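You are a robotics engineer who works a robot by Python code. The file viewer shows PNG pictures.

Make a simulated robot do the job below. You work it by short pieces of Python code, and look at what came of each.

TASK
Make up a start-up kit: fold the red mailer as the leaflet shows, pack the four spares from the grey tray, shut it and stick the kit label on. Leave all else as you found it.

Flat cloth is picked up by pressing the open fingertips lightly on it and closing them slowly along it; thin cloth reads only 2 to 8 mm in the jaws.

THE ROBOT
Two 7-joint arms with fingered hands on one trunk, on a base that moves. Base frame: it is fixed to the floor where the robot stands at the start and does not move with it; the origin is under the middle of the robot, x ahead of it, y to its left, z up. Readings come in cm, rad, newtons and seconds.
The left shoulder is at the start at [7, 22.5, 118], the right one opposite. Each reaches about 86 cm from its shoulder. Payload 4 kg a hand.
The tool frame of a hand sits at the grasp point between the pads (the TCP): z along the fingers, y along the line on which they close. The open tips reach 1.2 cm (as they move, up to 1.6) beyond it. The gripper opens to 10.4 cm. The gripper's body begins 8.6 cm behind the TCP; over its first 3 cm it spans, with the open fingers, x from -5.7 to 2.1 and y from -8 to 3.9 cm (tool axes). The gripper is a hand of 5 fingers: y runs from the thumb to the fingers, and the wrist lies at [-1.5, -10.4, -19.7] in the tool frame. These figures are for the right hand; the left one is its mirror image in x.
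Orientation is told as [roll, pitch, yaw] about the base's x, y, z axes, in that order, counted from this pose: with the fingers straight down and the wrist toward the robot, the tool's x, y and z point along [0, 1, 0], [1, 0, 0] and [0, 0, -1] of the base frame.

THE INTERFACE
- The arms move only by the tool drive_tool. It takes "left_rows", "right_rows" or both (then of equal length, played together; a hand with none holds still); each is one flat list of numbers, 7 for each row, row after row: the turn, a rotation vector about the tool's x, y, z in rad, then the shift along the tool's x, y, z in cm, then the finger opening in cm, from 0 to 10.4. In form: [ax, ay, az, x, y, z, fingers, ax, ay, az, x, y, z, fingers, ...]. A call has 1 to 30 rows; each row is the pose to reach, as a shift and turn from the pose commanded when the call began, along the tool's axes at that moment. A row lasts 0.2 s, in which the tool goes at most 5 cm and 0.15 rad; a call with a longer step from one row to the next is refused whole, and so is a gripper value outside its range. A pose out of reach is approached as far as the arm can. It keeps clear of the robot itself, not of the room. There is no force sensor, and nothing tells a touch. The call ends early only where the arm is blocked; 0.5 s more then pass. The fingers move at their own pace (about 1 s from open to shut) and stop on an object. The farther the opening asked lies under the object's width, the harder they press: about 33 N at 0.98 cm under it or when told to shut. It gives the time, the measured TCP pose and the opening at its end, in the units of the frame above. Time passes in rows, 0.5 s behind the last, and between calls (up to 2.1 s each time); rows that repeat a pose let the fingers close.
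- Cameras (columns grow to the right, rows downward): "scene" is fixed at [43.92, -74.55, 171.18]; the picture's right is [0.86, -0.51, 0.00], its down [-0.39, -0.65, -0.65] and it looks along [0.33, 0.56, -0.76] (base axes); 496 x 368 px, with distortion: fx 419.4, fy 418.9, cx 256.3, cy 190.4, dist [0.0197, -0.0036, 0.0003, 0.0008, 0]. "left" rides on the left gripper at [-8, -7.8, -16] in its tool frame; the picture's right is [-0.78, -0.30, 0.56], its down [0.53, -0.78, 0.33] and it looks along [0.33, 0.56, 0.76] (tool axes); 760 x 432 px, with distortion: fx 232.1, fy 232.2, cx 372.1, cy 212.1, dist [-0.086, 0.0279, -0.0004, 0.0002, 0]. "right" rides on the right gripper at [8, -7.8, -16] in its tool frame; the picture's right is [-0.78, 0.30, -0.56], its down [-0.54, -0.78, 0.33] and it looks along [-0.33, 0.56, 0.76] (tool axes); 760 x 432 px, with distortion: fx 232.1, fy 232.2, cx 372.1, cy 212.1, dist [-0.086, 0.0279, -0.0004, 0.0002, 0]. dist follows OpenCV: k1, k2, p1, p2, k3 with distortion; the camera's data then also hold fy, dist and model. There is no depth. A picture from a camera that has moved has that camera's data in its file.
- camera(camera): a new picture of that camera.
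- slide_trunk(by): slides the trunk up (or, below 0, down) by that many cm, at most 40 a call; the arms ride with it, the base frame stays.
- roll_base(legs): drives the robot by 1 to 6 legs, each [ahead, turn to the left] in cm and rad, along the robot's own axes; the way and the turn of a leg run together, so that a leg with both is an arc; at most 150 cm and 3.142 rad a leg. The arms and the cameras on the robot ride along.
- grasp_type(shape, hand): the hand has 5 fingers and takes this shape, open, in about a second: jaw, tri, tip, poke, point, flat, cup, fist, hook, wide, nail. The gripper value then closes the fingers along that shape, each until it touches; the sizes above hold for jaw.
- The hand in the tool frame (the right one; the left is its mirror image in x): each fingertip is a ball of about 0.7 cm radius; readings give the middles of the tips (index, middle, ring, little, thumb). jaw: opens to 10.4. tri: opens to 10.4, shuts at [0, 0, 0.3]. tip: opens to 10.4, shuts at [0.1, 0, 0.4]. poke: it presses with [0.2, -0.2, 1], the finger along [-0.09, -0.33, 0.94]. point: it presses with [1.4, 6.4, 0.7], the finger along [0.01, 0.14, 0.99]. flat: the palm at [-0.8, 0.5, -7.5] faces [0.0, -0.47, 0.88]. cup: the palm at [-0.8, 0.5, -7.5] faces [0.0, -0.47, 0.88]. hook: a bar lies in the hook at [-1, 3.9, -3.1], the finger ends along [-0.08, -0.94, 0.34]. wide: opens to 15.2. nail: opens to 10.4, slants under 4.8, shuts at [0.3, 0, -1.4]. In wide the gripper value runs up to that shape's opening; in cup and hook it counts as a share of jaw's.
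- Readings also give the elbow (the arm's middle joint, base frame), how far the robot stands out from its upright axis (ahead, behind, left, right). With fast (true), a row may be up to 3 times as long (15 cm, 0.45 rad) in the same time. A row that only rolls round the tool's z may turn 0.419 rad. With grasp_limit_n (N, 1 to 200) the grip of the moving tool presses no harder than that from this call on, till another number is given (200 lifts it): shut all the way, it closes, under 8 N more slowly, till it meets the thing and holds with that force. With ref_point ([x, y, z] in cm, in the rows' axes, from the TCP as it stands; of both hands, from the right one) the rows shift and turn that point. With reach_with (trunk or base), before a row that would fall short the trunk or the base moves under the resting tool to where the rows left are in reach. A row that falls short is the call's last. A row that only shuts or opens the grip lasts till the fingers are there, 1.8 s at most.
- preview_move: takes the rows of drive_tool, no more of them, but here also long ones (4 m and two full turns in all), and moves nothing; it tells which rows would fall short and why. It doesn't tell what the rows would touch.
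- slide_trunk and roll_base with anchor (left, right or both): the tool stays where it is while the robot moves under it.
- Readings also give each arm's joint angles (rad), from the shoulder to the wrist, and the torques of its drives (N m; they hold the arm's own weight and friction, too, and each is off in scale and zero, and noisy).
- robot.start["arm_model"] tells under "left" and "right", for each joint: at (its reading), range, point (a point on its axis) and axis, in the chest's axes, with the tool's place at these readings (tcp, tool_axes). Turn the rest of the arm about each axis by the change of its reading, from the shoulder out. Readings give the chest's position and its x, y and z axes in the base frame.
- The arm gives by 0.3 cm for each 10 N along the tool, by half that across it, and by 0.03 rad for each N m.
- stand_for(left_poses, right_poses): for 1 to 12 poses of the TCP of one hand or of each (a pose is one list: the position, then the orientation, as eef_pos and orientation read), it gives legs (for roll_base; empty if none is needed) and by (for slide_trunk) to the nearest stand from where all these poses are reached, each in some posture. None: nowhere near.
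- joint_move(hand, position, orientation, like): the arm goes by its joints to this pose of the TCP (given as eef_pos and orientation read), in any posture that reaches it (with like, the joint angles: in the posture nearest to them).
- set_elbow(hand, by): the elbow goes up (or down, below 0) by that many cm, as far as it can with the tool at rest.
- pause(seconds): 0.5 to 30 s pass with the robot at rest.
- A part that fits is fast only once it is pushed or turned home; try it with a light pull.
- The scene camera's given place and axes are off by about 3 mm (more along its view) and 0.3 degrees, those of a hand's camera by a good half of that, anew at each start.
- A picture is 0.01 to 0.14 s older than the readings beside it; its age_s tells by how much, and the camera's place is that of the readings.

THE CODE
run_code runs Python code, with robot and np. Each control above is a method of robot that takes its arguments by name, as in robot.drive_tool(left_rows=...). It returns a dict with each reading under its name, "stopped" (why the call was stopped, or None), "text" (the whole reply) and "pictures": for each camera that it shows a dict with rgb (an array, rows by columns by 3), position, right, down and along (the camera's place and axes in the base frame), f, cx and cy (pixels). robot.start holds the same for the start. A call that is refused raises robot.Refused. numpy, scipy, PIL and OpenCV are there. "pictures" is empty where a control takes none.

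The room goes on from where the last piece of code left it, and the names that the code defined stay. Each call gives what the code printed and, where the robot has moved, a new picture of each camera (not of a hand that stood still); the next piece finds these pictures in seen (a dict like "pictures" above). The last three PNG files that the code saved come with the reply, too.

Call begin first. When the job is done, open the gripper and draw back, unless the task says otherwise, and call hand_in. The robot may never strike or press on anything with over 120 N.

Request:
begin()

```text
The code runs in /workdir/runs/start0.
time: 0.0
left_eef_pos: [57.98, 6.81, 111.02]
left_orientation: [-0.001, 0.001, 0.0]
left_width: 10.37
left_shape: jaw
left_fingertips: [[-0.56, 5.81, 0.34], [1.03, 5.87, 0.45], [2.78, 6.07, -0.01], [4.33, 5.63, -1.89], [0.01, -5.85, 0.15]]
left_joint angles: [1.25, 0.223, -0.712, 1.716, 0.597, -2.011, 0.82]
left_joint torques: [17.97, -0.71, 5.04, 2.43, -0.59, 0.85, 0.05]
left_elbow: [38.15, 28.66, 109.16]
right_eef_pos: [46.72, -39.28, 112.51]
right_orientation: [-0.001, 0.0, 0.0]
right_width: 10.36
right_shape: jaw
right_fingertips: [[0.61, 5.79, 0.34], [-1.03, 5.89, 0.46], [-2.77, 5.88, 0.02], [-4.29, 5.72, -1.93], [-0.08, -5.96, 0.21]]
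right_joint angles: [0.85, 1.283, -0.225, 2.026, 1.311, -1.682, 0.503]
right_joint torques: [8.6, 8.05, 6.52, -0.21, -0.36, 0.88, 0.01]
right_elbow: [15.83, -54.13, 113.14]
trunk travel left (down, up): [-67.5, 26.5]
robot x, y, heading: [0.02, 0.01, -0.003]
stands out: [65.7, 27.0, 35.6, 61.6]
chest position: [-0.1, -0.07, 117.97]
chest axes: [[1.0, 0.0, -0.0002], [0.0, 1.0, 0.0001], [0.0002, -0.0001, 1.0]]
at 0 s; pictures: scene, right, left
```

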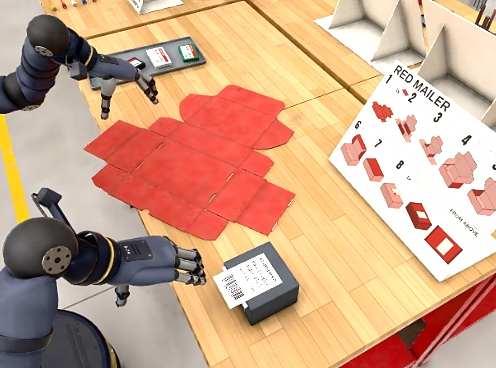

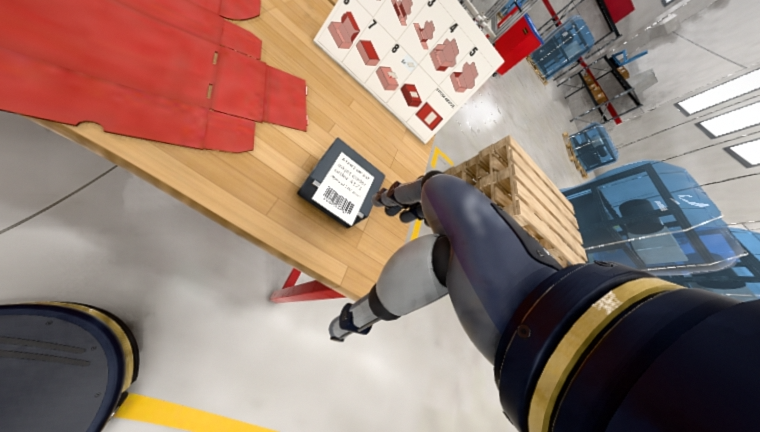

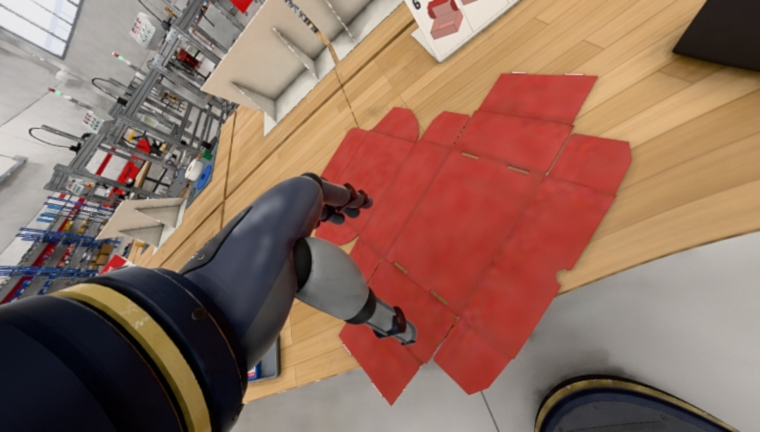

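```python
import numpy as np, cv2, json
from PIL import Image
print(robot.start.keys())
for k,v in robot.start['pictures'].items():
    print(k,{a:(b if a!='rgb' else b.shape) for a,b in v.items()})
print(json.dumps(robot.start['arm_model'],default=str))
def up(rgb,box=None,s=3,name='a.png'):
    im=Image.fromarray(rgb)
    if box: im=im.crop(box)
    im=im.resize((int(im.width*s),int(im.height*s)),Image.LANCZOS); im.save(name)
P=robot.start['pictures']
up(P['scene']['rgb'],None,3,'a.png')
up(P['scene']['rgb'],(320,50,496,290),6,'b.png')
up(P['right']['rgb'],(300,0,520,160),6,'c.png')
```

```text
dict_keys(['stopped', 'text', 'time', 'left_eef_pos', 'left_orientation', 'left_width', 'left_shape', 'left_fingertips', 'left_joint angles', 'left_joint torques', 'left_elbow', 'right_eef_pos', 'right_orientation', 'right_width', 'right_shape', 'right_fingertips', 'right_joint angles', 'right_joint torques', 'right_elbow', 'trunk travel left (down, up)', 'robot x, y, heading', 'stands out', 'chest position', 'chest axes', 'pictures', 'arm_model'])
scene {'position': array([ 43.92, -74.55, 171.18]), 'right': array([ 0.86  , -0.5103,  0.    ]), 'down': array([-0.3864, -0.6512, -0.6532]), 'along': array([ 0.3333,  0.5618, -0.7572]), 'f': 419.4, 'cx': 256.3, 'cy': 190.4, 'fy': 418.9, 'dist': array([ 0.0197, -0.0036,  0.0003,  0.0008,  0.    ]), 'model': 'radial', 'age_s': 0.02, 'rgb': (368, 496, 3)}
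right {'position': array([ 38.99, -31.18, 128.48]), 'right': array([ 0.2955, -0.7763,  0.5568]), 'down': array([-0.7765, -0.5347, -0.3333]), 'along': array([ 0.5565, -0.3338, -0.7609]), 'f': 232.1, 'cx': 372.1, 'cy': 212.1, 'fy': 232.2, 'dist': array([-0.086 ,  0.0279, -0.0004,  0.0002,  0.    ]), 'model': 'radial', 'age_s': 0.018, 'rgb': (432, 760, 3)}
left {'position': array([ 50.43,  -1.31, 127.15]), 'right': array([-0.2958, -0.7767, -0.556 ]), 'down': array([-0.7773,  0.5341, -0.3326]), 'along': array([ 0.5553,  0.3337, -0.7618]), 'f': 232.1, 'cx': 372.1, 'cy': 212.1, 'fy': 232.2, 'dist': array([-0.086 ,  0.0279, -0.0004,  0.0002,  0.    ]), 'model': 'radial', 'age_s': 0.019, 'rgb': (432, 760, 3)}
{"left": {"at": [1.25018, 0.22288, -0.71157, 1.71583, 0.59708, -2.0101, 0.82083], "range": [[-1.15192, 2.96706], [-0.40143, 2.56563], [-2.56563, 2.56563], [0.03491, 2.51327], [-2.86234, 2.86234], [-2.00713, 2.00713], [-3.00197, 3.00197]], "point": [[6.98, 15.52, 0.01], [6.98, 22.52, 0.0], [16.14, 24.71, -3.04], [38.27, 28.54, -8.79], [42.57, 22.22, -2.15], [47.59, 8.27, 12.83], [50.89, 8.27, 8.44]], "axis": [[0.0, -1.0, 0.0001], [0.315, 0.0001, 0.9491], [-0.9256, -0.2211, 0.3072], [-0.0468, -0.7386, -0.6725], [-0.2378, 0.6621, -0.7107], [-0.5841, -0.6821, -0.44], [-0.6013, -0.0006, 0.799]], "slides": [false, false, false, false, false, false, false], "tcp": [58.02, 6.78, -6.9], "tool_axes": [[-0.0008, 1.0, 0.0001], [1.0, 0.0008, -0.0007], [-0.0007, 0.0001, -1.0]]}, "right": {"at": [0.8498, 1.28194, -0.22567, 2.02615, 1.31039, -1.68232, 0.50248], "range": [[-1.15192, 2.96706], [-0.40143, 2.56563], [-2.56563, 2.56563], [0.03491, 2.51327], [-2.86234, 2.86234], [-2.00713, 2.00713], [-3.00197, 3.00197]], "point": [[6.98, -15.48, 0.01], [6.98, -22.48, 0.01], [9.1, -31.97, -1.85],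 [15.65, -53.99, -5.0], [22.97, -50.91, 1.26], [36.22, -40.81, 14.18], [39.53, -40.81, 9.79]], "axis": [[0.0, -1.0, 0.0001], [-0.66, -0.0001, -0.7513], [0.214, -0.9586, -0.1878], [-0.5543, -0.2774, 0.7847], [0.6283, 0.4788, 0.6131], [0.3848, -0.8763, 0.29], [0.602, 0.0001, -0.7985]], "slides": [false, false, false, false, false, false, false], "tcp": [46.66, -39.31, -5.54], "tool_axes": [[-0.0003, 1.0, -0.0002], [1.0, 0.0003, 0.0002], [0.0002, -0.0002, -1.0]]}}
at 0 s; pictures: a.png, b.png, c.png
```

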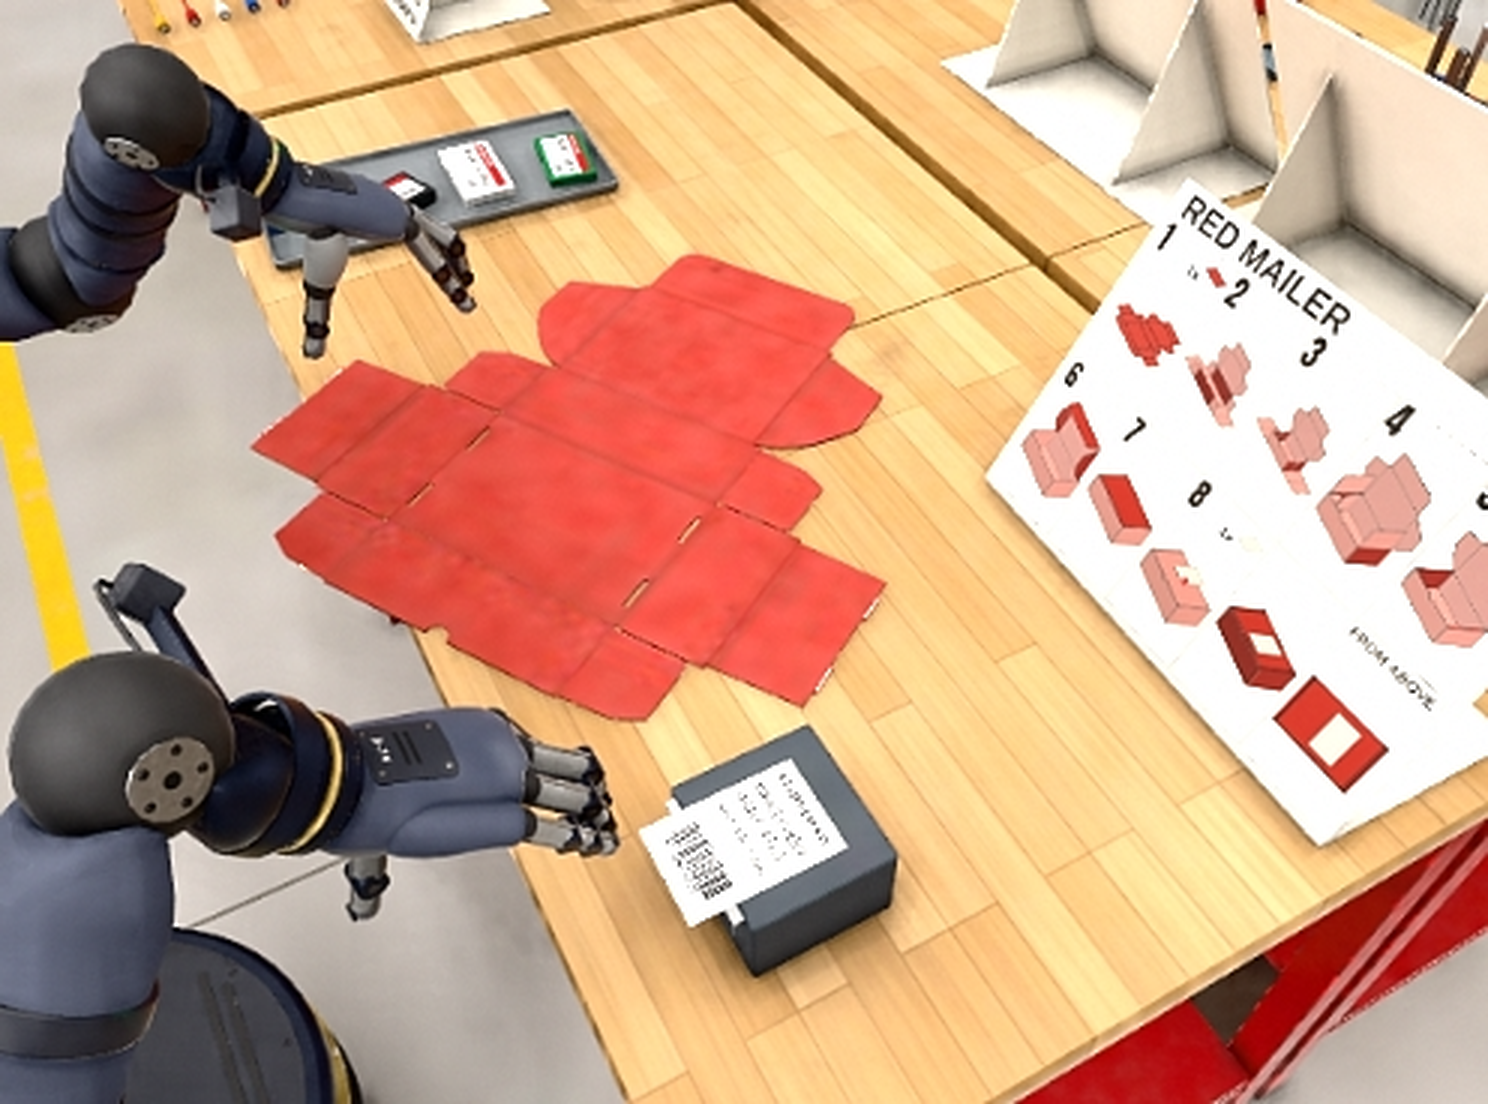

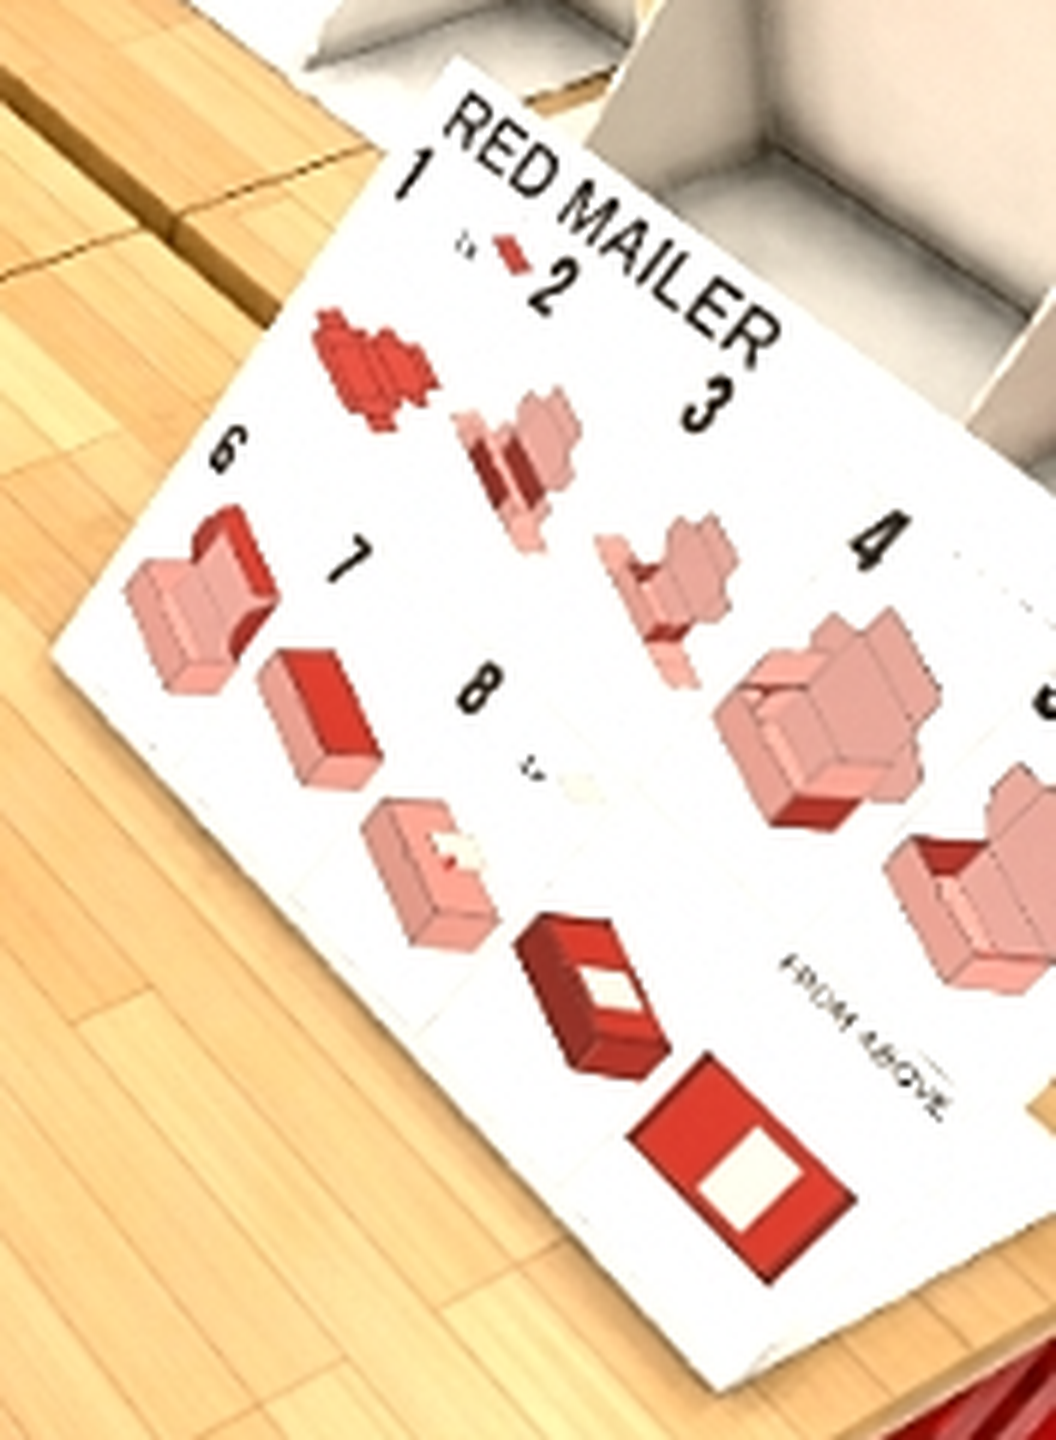

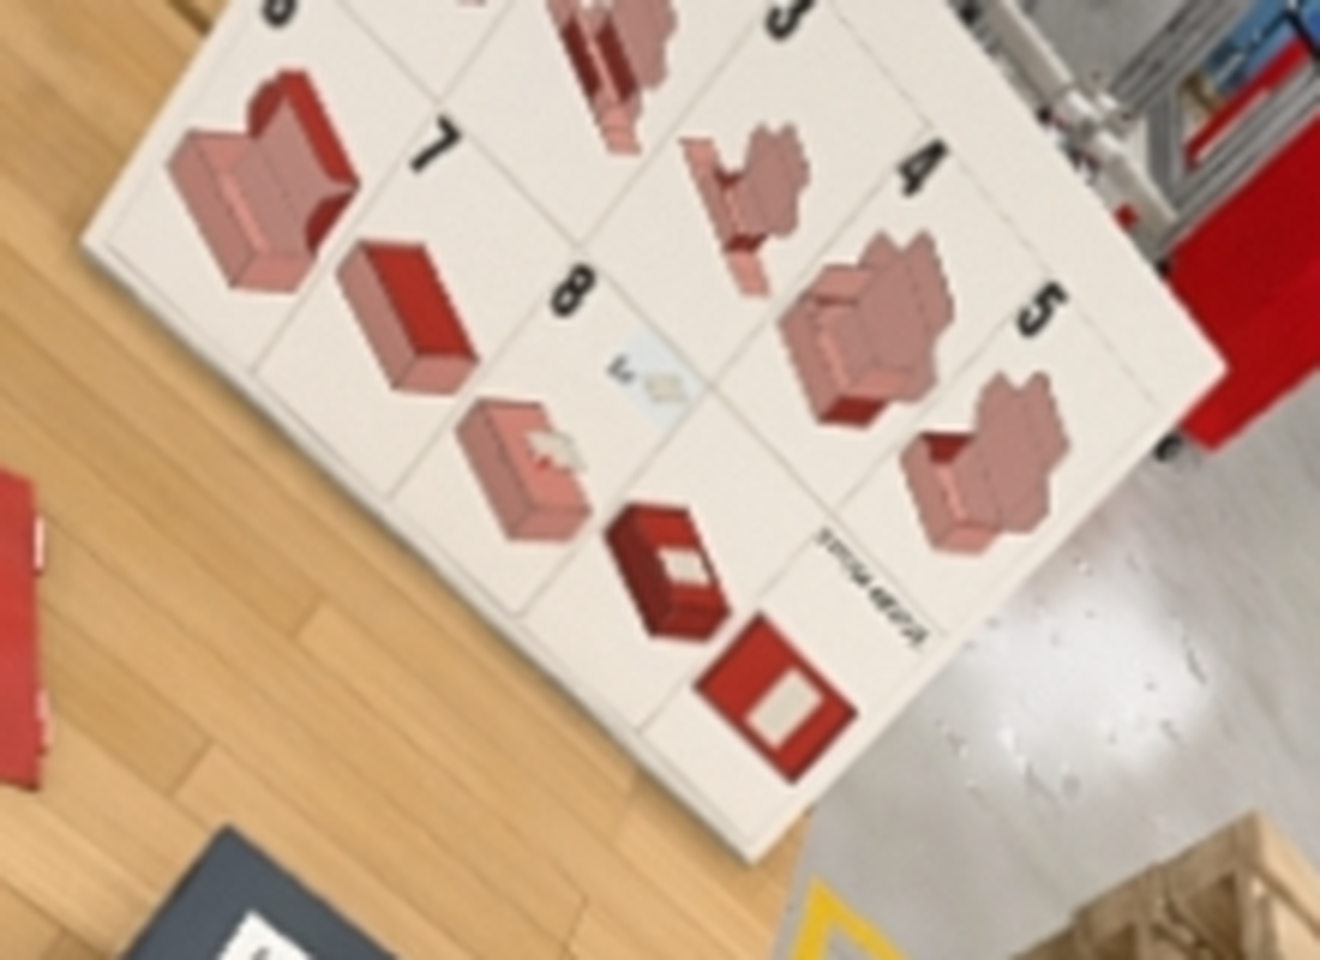

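```python
import time
from scipy.spatial.transform import Rotation as Rot, Slerp
def K(c): return np.array([[c['f'],0,c['cx']],[0,c['fy'],c['cy']],[0,0,1.]])
def CR(c): return np.array([c['right'],c['down'],c['along']],float)
def proj(c,P):
    P=np.atleast_2d(np.array(P,float)); Q=(P-np.array(c['position']))@CR(c).T
    x=Q[:,0]/Q[:,2]; y=Q[:,1]/Q[:,2]; k1,k2,p1,p2,k3=c['dist']; r2=x*x+y*y
    d=1+k1*r2+k2*r2*r2+k3*r2**3
    xd=x*d+2*p1*x*y+p2*(r2+2*x*x); yd=y*d+p1*(r2+2*y*y)+2*p2*x*y
    out=np.stack([xd*c['f']+c['cx'],yd*c['fy']+c['cy']],1)
    out[Q[:,2]<=0.1]=-1e4
    return out
def ray(c,uv):
    uv=np.array(uv,float).reshape(-1,1,2)
    n=cv2.undistortPointsIter(uv,K(c),np.array(c['dist'],float),None,None,(cv2.TERM_CRITERIA_COUNT|cv2.TERM_CRITERIA_EPS,100,1e-9)).reshape(-1,2)
    d=np.c_[n,np.ones(len(n))]@CR(c); return d/np.linalg.norm(d,axis=1,keepdims=True)
def onz(c,uv,z):
    d=ray(c,uv); o=np.array(c['position']); t=(z-o[2])/d[:,2]; return o+d*t[:,None]
def onplane(c,uv,p0,n):
    d=ray(c,uv); o=np.array(c['position']); n=np.array(n,float); t=((np.array(p0)-o)@n)/(d@n); return o+d*t[:,None]
def tri(*obs):
    A=np.zeros((3,3)); b=np.zeros(3)
    for c,uv in obs:
        d=ray(c,uv)[0]; M=np.eye(3)-np.outer(d,d); A+=M; b+=M@np.array(c['position'])
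    p=np.linalg.solve(A,b)
    err=[np.linalg.norm(np.cross(p-np.array(c['position']),ray(c,uv)[0])) for c,uv in obs]
    return p.round(2),np.round(err,2)
def ortho(c,z,x0,x1,y0,y1,s=20,grid=5):
    # top view: x up, y left
    xs=np.arange(x1,x0,-1/s); ys=np.arange(y1,y0,-1/s)
    X,Y=np.meshgrid(xs,ys,indexing='ij')
    uv=proj(c,np.c_[X.ravel(),Y.ravel(),np.full(X.size,z)]).reshape(X.shape+(2,)).astype(np.float32)
    im=cv2.remap(c['rgb'],uv[...,0],uv[...,1],cv2.INTER_CUBIC)
    if grid:
        ov=im.copy()
        for x in np.arange(np.ceil(x0/grid)*grid,x1,grid):
            r=int(round((x1-x)*s)); cv2.line(ov,(0,r),(im.shape[1],r),(0,255,255),1); cv2.putText(im,f'{x:g}',(2,r-2),0,0.5,(0,0,255),1);cv2.putText(ov,f'{x:g}',(2,r-2),0,0.5,(0,0,255),1)
        for y in np.arange(np.ceil(y0/grid)*grid,y1,grid):
            q=int(round((y1-y)*s)); cv2.line(ov,(q,0),(q,im.shape[0]),(0,255,255),1); cv2.putText(im,f'{y:g}',(q+2,14),0,0.5,(0,0,255),1);cv2.putText(ov,f'{y:g}',(q+2,14),0,0.5,(0,0,255),1)
        im=cv2.addWeighted(im,0.7,ov,0.3,0)
    return im
def save(im,name): Image.fromarray(im).save(name)
S,Lc,Rc=P['scene'],P['left'],P['right']
print(tri((S,(885/3,582/3)),(Lc,(500,73)),(Rc,(305,80))))
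print(tri((S,(803/3,706/3)),(Lc,(598,76)),(Rc,(307,131))))
print(tri((S,(250/3,447/3)),(Lc,(391,405))))
print(tri((S,(620/3,630/3)),(Lc,(545,176)),(Rc,(207,110))))
```

```text
(array([ 87.38, -20.3 ,  90.15]), array([0.15, 0.1 , 0.23]))
(array([ 74.61, -27.67,  90.22]), array([0.18, 0.22, 0.19]))
(array([45.7 , 23.04, 90.46]), array([0.3, 0.3]))
(array([ 65.6 , -12.88,  89.48]), array([0.55, 0.35, 0.55]))
at 0 s; pictures: none, as the robot has not moved
```

```python
save(ortho(S,90.2,35,115,-55,55,12),'a.png')
save(ortho(Lc,90.2,35,115,-55,55,12),'b.png')
save(ortho(Rc,90.2,35,115,-55,55,12),'c.png')
```

```text
at 0 s; pictures: a.png, b.png, c.png
```

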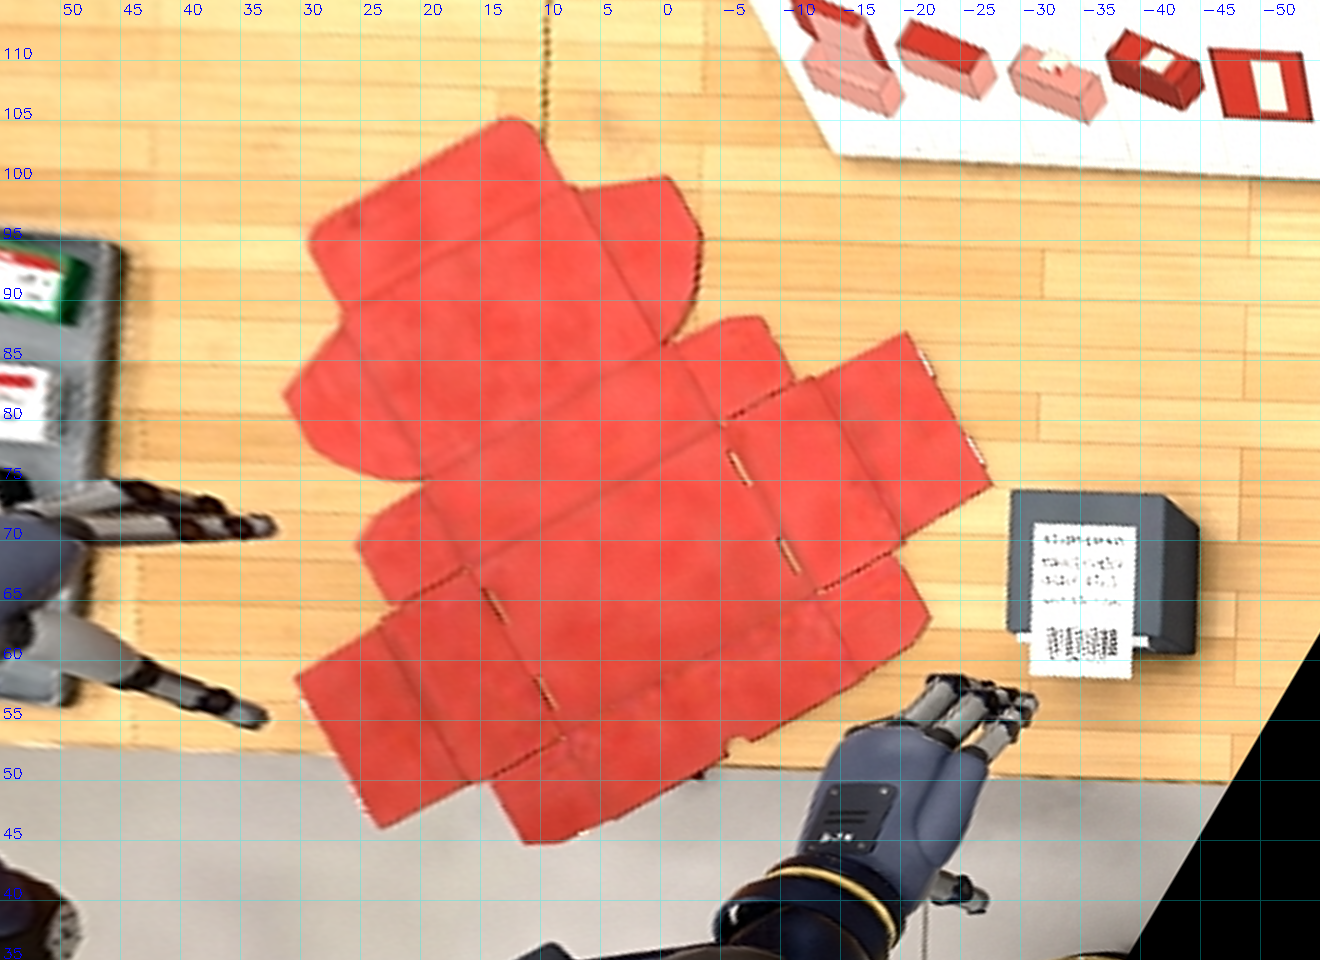

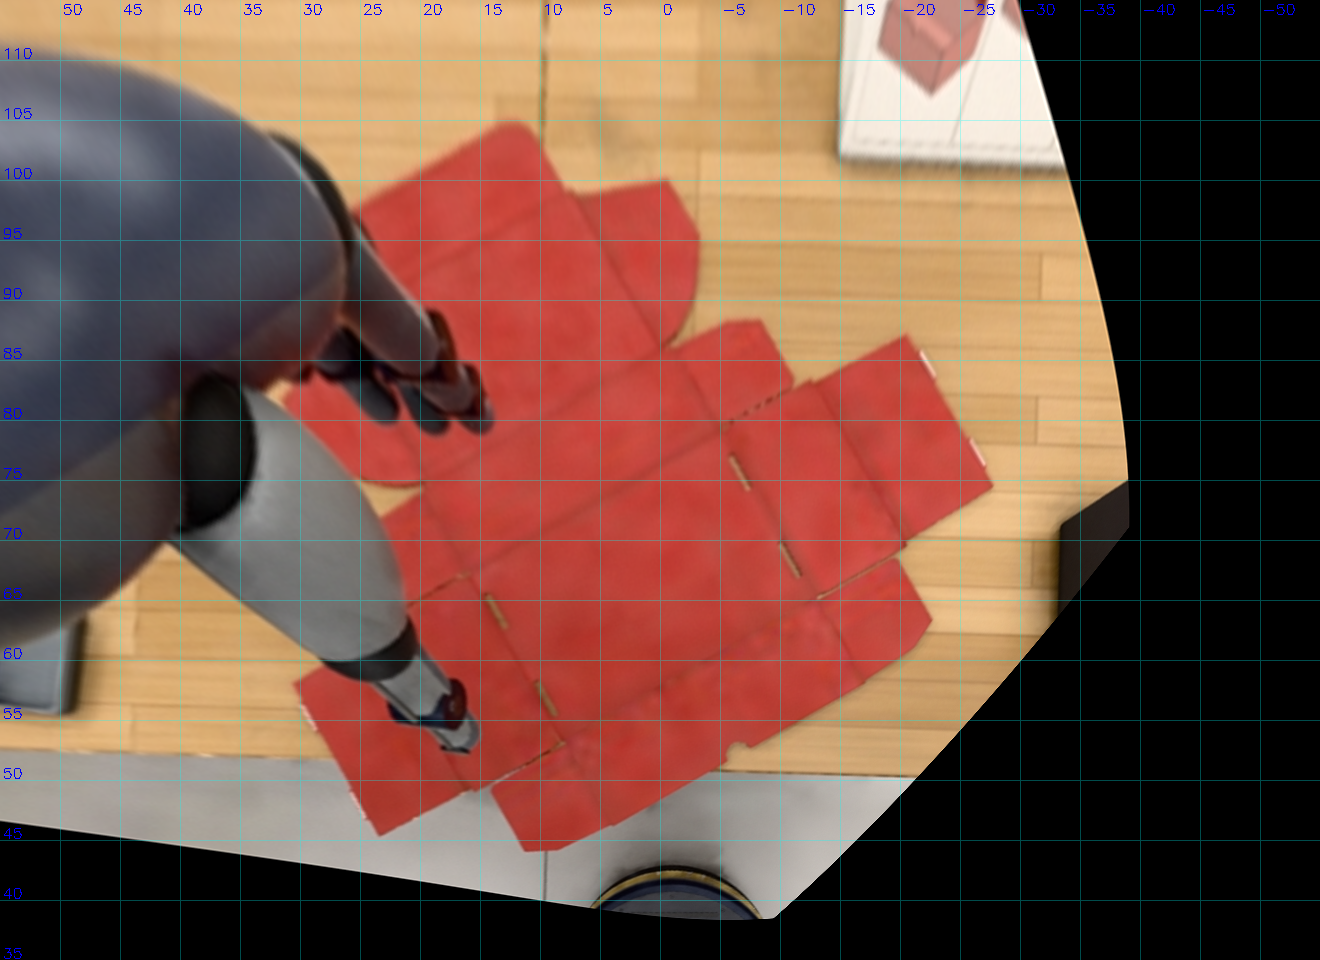

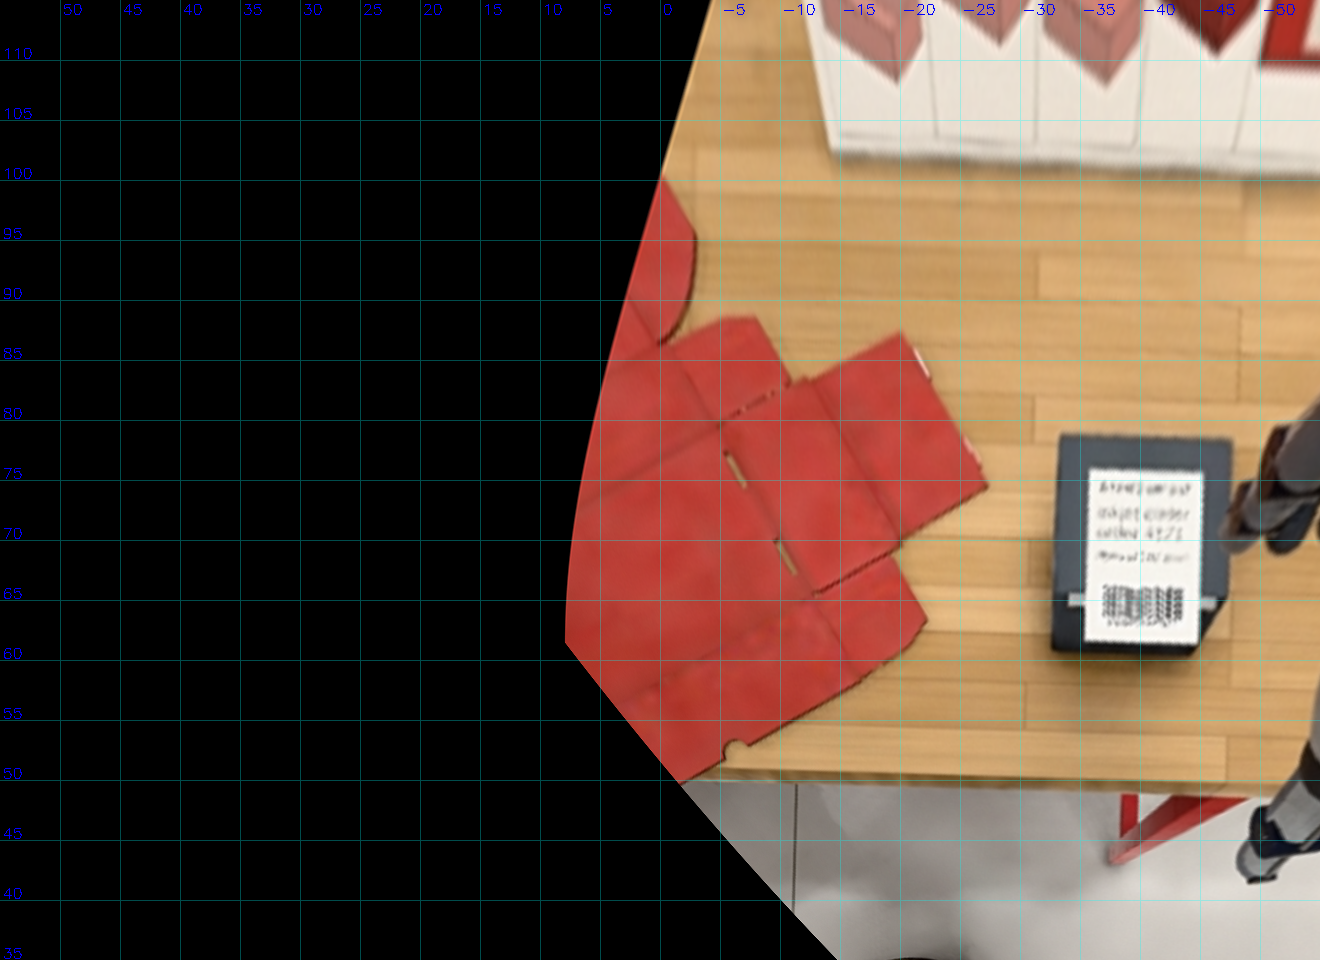

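```python
R0=np.array([[0,1,0],[1,0,0],[0,0,-1.]]).T
def RPY(r,p,y,deg=True): return Rot.from_euler('xyz',[r,p,y],degrees=deg).as_matrix()@R0
def toRPY(R,deg=False): return Rot.from_matrix(R@R0.T).as_euler('xyz',degrees=deg)
def A(*a): return np.array(a,float)
def unit(v): v=np.array(v,float); return v/np.linalg.norm(v)
def rot(ax,deg): return Rot.from_rotvec(unit(ax)*np.radians(deg)).as_matrix()
last=robot.start
def meas(h,r=None):
    r=r or last
    return np.array(r[h+'_eef_pos'],float),RPY(*r[h+'_orientation'],deg=False)
cmd={}
def sync(h,w=None):
    p,R=meas(h); cmd[h]=[p,R,(cmd[h][2] if h in cmd else 10.4) if w is None else w]
sync('left'); sync('right')
def upd(r):
    global last
    if 'left_eef_pos' in r: last=r
    return r
def status(hs=('left','right')):
    for h in hs:
        p,R=meas(h); e=p-cmd[h][0]; er=np.degrees(Rot.from_matrix(R@cmd[h][1].T).as_rotvec())
        print(h,'p',p.round(2),'rpy',toRPY(R,True).round(1),'w',last[h+'_width'],'err',e.round(2),er.round(1),'q',np.round(last[h+'_joint angles'],2),'elb',last[h+'_elbow'])
    print('t',last['time'],'chest',last['chest position'],'base',last['robot x, y, heading'])
def interp(a,b,n):
    rv=Rot.from_matrix(a[1].T@b[1]).as_rotvec()
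    return [[a[0]+(b[0]-a[0])*k/n, a[1]@Rot.from_rotvec(rv*k/n).as_matrix(), a[2]+(b[2]-a[2])*k/n] for k in range(1,n+1)]
def fill(prev,w):
    w=list(w)+[None]*(3-len(w))
    return [np.array(w[0],float) if w[0] is not None else prev[0], w[1] if w[1] is not None else prev[1], w[2] if w[2] is not None else prev[2]]
def plan(wps,v=3.0,om=0.12):
    hs=list(wps); n=max(len(wps[h]) for h in hs); cur={h:cmd[h] for h in hs}; out={h:[] for h in hs}
    for i in range(n):
        nx={h:(fill(cur[h],wps[h][i]) if i<len(wps[h]) else cur[h]) for h in hs}
        m=1
        for h in hs:
            m=max(m,int(np.ceil(np.linalg.norm(nx[h][0]-cur[h][0])/v-1e-6)),int(np.ceil(Rot.from_matrix(cur[h][1].T@nx[h][1]).magnitude()/om-1e-6)))
        for h in hs: out[h]+=interp(cur[h],nx[h],m)
        cur=nx
    return out
def torows(base,poses):
    rows=[]
    for p,R,w in poses:
        rows+=list(Rot.from_matrix(base[1].T@R).as_rotvec())+list(base[1].T@(p-base[0]))+[float(w)]
    return [round(float(x),5) for x in rows]
def run(paths,quiet=False,**kw):
    hs=list(paths); n=len(paths[hs[0]]); i=0; nch=int(np.ceil(n/30)); sz=int(np.ceil(n/nch))
    while i<n:
        ch={h:paths[h][i:i+sz] for h in hs}
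        r=upd(robot.drive_tool(**{h+'_rows':torows(cmd[h],ch[h]) for h in hs},**kw))
        for h in hs: cmd[h]=list(ch[h][-1])
        if r['stopped']:
            print('STOPPED',r['stopped']); print(r['text'][:600]); status(hs)
            for h in hs: sync(h)
            raise RuntimeError('stopped')
        t=r['text'].split('\n')
        extra=[l for l in t if not any(l.startswith(k) for k in ('time','left_','right_','trunk travel','robot x','stands out','chest '))]
        if extra and any(x.strip() for x in extra): print('NOTE',extra)
        i+=sz
    if not quiet: status(hs)
    return r
def go(left=None,right=None,v=3.0,om=0.12,quiet=False,**kw):
    wps={}
    if left is not None: wps['left']=left
    if right is not None: wps['right']=right
    return run(plan(wps,v,om),quiet,**kw)
def prev(left=None,right=None):
    wps={}
    if left is not None: wps['left']=left
    if right is not None: wps['right']=right
    pl=plan(wps,1000,3.0)
    r=robot.preview_move(**{h+'_rows':torows(cmd[h],pl[h]) for h in pl})
    print(r['text']); return r
CAM={'right':(A(8,-7.8,-16),np.array([[-0.78,0.30,-0.56],[-0.54,-0.78,0.33],[-0.33,0.56,0.76]])),
     'left':(A(-8,-7.8,-16),np.array([[-0.78,-0.30,0.56],[0.53,-0.78,0.33],[0.33,0.56,0.76]]))}
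print(tri((S,(986/3,478/3)),(Rc,(300+82/6,243/6))))
print(tri((S,(1318/3,845/3)),(Rc,(300+752/6,862/6))))
print(onz(Rc,[(300+1226/6,368/6)],110),onz(S,[(1187/3,181/3)],110))
r=prev(right=[(A(80,-42,118),RPY(0,-20,10))])
print(r.keys())
```

```text
(array([102.41, -14.6 ,  90.11]), array([0.2, 0.2]))
(array([100.  , -56.55,  90.43]), array([0.13, 0.13]))
[[156.69610095 -71.56904146 110.        ]] [[125.15859393  -9.04935733 110.        ]]
every row is in reach
right fingertips at the last pose, as now bent (base frame): [[85.3, -40.5, 119.6], [85.8, -42.1, 119.6], [85.9, -43.8, 119.9], [85.3, -45.5, 121.7], [74.6, -43.0, 115.7]]
dict_keys(['stopped', 'text', 'every row is in reach', 'right fingertips at the last pose, as now bent (base frame)', 'pictures'])
at 0 s; pictures: scene
```

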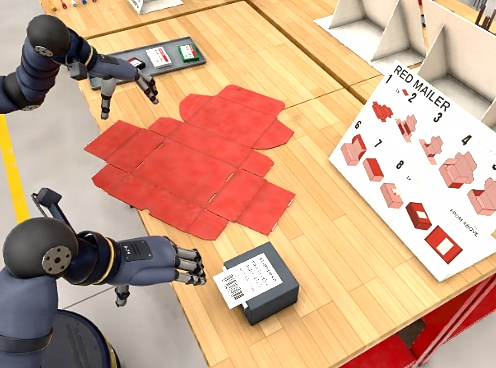

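```python
for p,R in [(A(88,-42,106),RPY(0,-25,0)),(A(90,-42,106),RPY(0,-35,0)),(A(86,-45,106),RPY(0,-25,-10))]:
    prev(right=[(A(65,-40,115),RPY(0,-15,0)),(p,R)])
```

```text
right hand would fall short: row 2 (row 2: the arm is stretched; short by 3.1 cm and 0.017 rad; no clear posture reaches the last pose from here; it does with the base 10.0 cm ahead and 0.0 to the left; with reach_with the robot looks for a place from which the rows are in reach)
right fingertips at the last pose, as now bent (base frame): [[93.3, -41.4, 108.1], [93.5, -43.1, 108.1], [93.3, -44.8, 108.4], [92.3, -46.3, 110.1], [82.7, -42.0, 103.3]]
right hand would fall short: row 2 (row 2: the arm is stretched; short by 3.0 cm and 0.035 rad; no clear posture reaches the last pose from here; it does with the base 10.0 cm ahead and 0.0 to the left; with reach_with the robot looks for a place from which the rows are in reach)
right fingertips at the last pose, as now bent (base frame): [[94.9, -41.4, 109.0], [95.0, -43.1, 109.0], [94.8, -44.8, 109.3], [93.5, -46.3, 110.8], [85.2, -42.0, 102.4]]
right hand would fall short: row 2 (row 2: the arm is stretched; short by 0.7 cm and 0.0 rad; no clear posture reaches the last pose from here; it does with the base 10.0 cm ahead and 0.0 to the left; with reach_with the robot looks for a place from which the rows are in reach)
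right fingertips at the last pose, as now bent (base frame): [[91.4, -45.4, 108.1], [91.2, -47.1, 108.1], [90.7, -48.7, 108.4], [89.5, -50.0, 110.0], [80.8, -44.1, 103.2]]
at 0 s; pictures: scene
```

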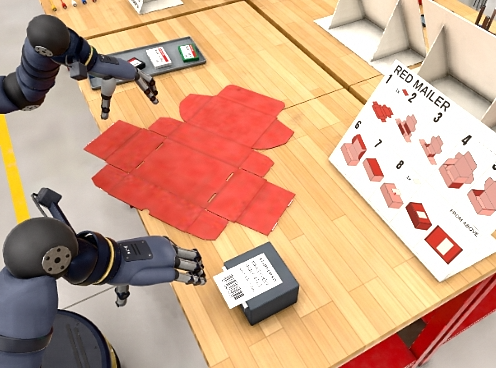

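```python
upd(robot.roll_base(legs=[[12,0]])); sync('left'); sync('right'); status()
go(right=[(A(75,-42,115),RPY(0,-15,0)),(A(92,-46,108),RPY(0,-25,-5))])
c1=robot.camera(camera='right')['pictures']['right']
BL=A(102.41,-14.6,90.11); BR=A(100,-56.55,90.43); TL=A(119.2,-13.8,114.5)
def rectify(c,o,u,v,W,H,s=30):
    a=np.arange(0,W,1/s); b=np.arange(H,0,-1/s); Bm,Am=np.meshgrid(b,a,indexing='ij')
    Pn=o+Am.reshape(-1,1)*unit(u)+Bm.reshape(-1,1)*unit(v)
    uv=proj(c,Pn).reshape(Am.shape+(2,)).astype(np.float32)
    return cv2.remap(c['rgb'],uv[...,0],uv[...,1],cv2.INTER_CUBIC)
u=unit(BR-BL); v=unit(TL-BL)
save(rectify(c1,BL-u-v,u,v,44,32,32),'a.png')
```

```text
left p [ 69.89   6.8  111.13] rpy [-0.1 -0.1  0. ] w 10.37 err [0. 0. 0.] [0. 0. 0.] q [ 1.25  0.22 -0.71  1.72  0.6  -2.01  0.82] elb [50.11, 28.17, 109.21]
right p [ 58.4  -39.35 112.48] rpy [-0.1  0.   0. ] w 10.36 err [0. 0. 0.] [0. 0. 0.] q [ 0.85  1.28 -0.22  2.03  1.31 -1.68  0.5 ] elb [27.64, -53.94, 113.04]
t 1.8 chest [11.77, 0.05, 118.01] base [11.9, -0.02, 0.005]
NOTE ["right joints allow a turn about the tool's z of: [1.222, -0.524]"]
right p [ 92.09 -45.96 107.9 ] rpy [  0.1 -24.6  -4.8] w 10.36 err [ 0.09  0.04 -0.1 ] [0.1 0.4 0.3] q [ 1.26  0.62 -0.48  0.81  0.76 -0.88 -0.06] elb [45.69, -40.65, 111.06]
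t 5.0 chest [11.82, 0.02, 118.01] base [11.9, -0.02, 0.005]
at 5 s; pictures: scene, right, left, a.png
```

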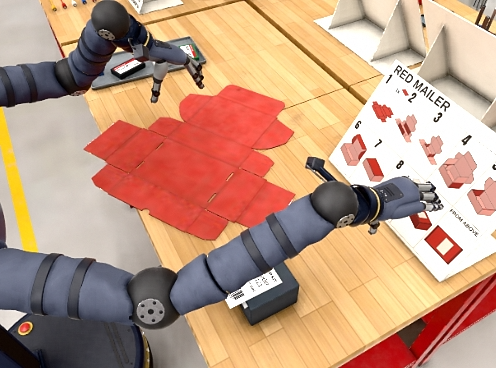

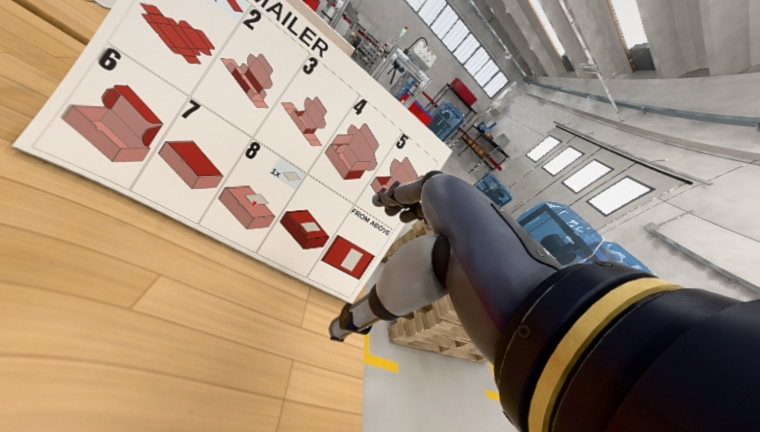

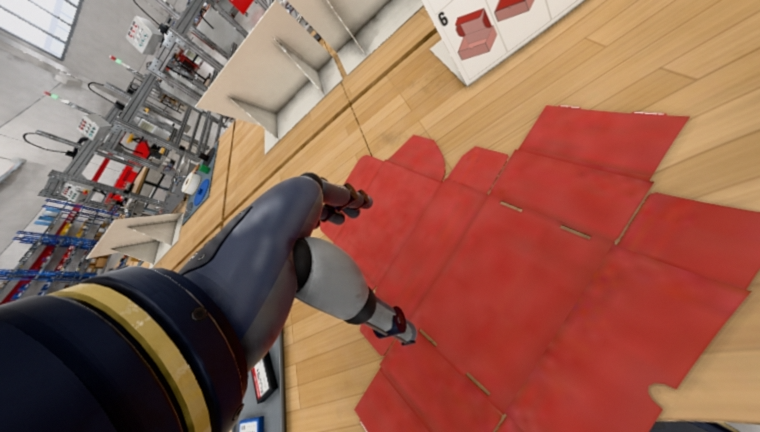

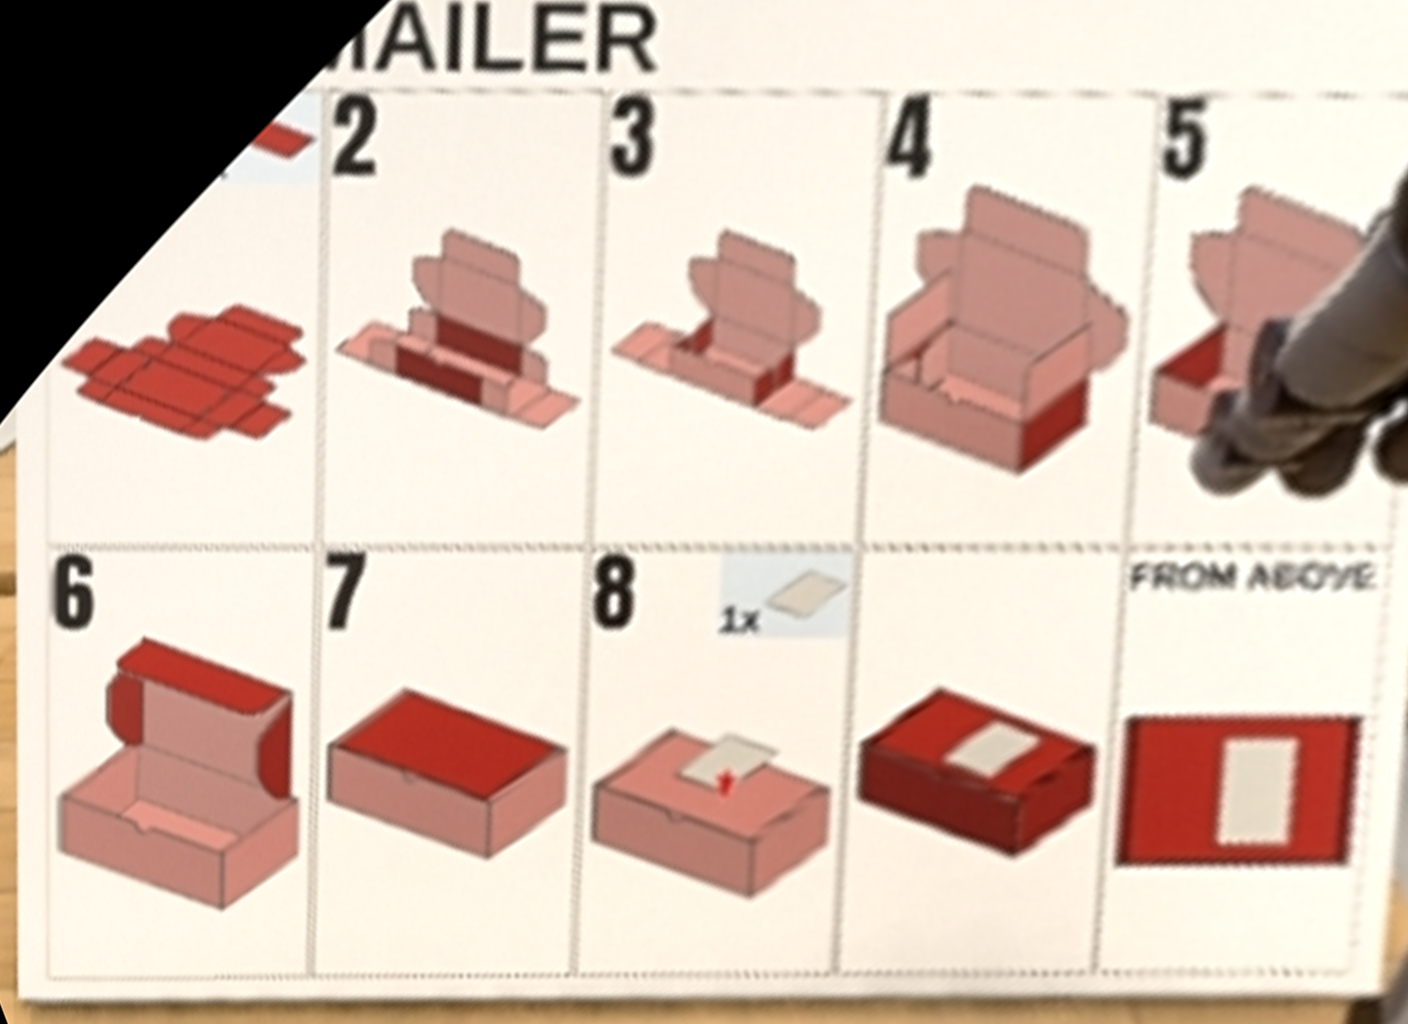

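```python
go(right=[(A(80,-35,116),RPY(0,-5,0)),(A(72,-18,110),RPY(0,15,0))],left=[(A(70,35,116),RPY(0,5,0)),(A(76,66,112),RPY(0,15,20))])
def snap():
    global cS,cL,cR
    cS=robot.camera(camera='scene')['pictures']['scene']; cL=robot.camera(camera='left')['pictures']['left']; cR=robot.camera(camera='right')['pictures']['right']
snap()
save(ortho(cL,92,50,100,35,75,22),'a.png')
save(ortho(cR,90.2,40,110,-35,40,18),'b.png')
up(cS['rgb'],(60,10,230,110),7,'c.png')
```

```text
NOTE ['left hand out of reach, approached as far as the arm can: row 19 (row 19: the arm is stretched; short by 0.9 cm and 0.017 rad)', "left joints allow a turn about the tool's z of: [0.0, -0.873]", "right joints allow a turn about the tool's z of: [1.745, -1.571]"]
left p [ 74.66  59.36 112.79] rpy [-0.2 13.1 15.8] w 10.37 err [-1.34 -6.64  0.79] [ 0.4 -1.8 -4.1] q [ 1.83  0.69 -0.94  0.18  0.93 -1.49 -0.27] elb [44.23, 42.32, 125.94]
right p [ 73.6  -21.11 111.01] rpy [ 0.1 11.3  0.1] w 10.36 err [ 1.6  -3.11  1.01] [ 0.1 -3.7  0.1] q [ 1.4   0.55 -0.81  1.46  0.99 -1.86  0.61] elb [47.47, -38.6, 114.5]
t 9.5 chest [11.84, -0.06, 117.96] base [11.9, -0.02, 0.005]
at 9 s; pictures: scene, right, left, a.png, b.png, c.png
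```

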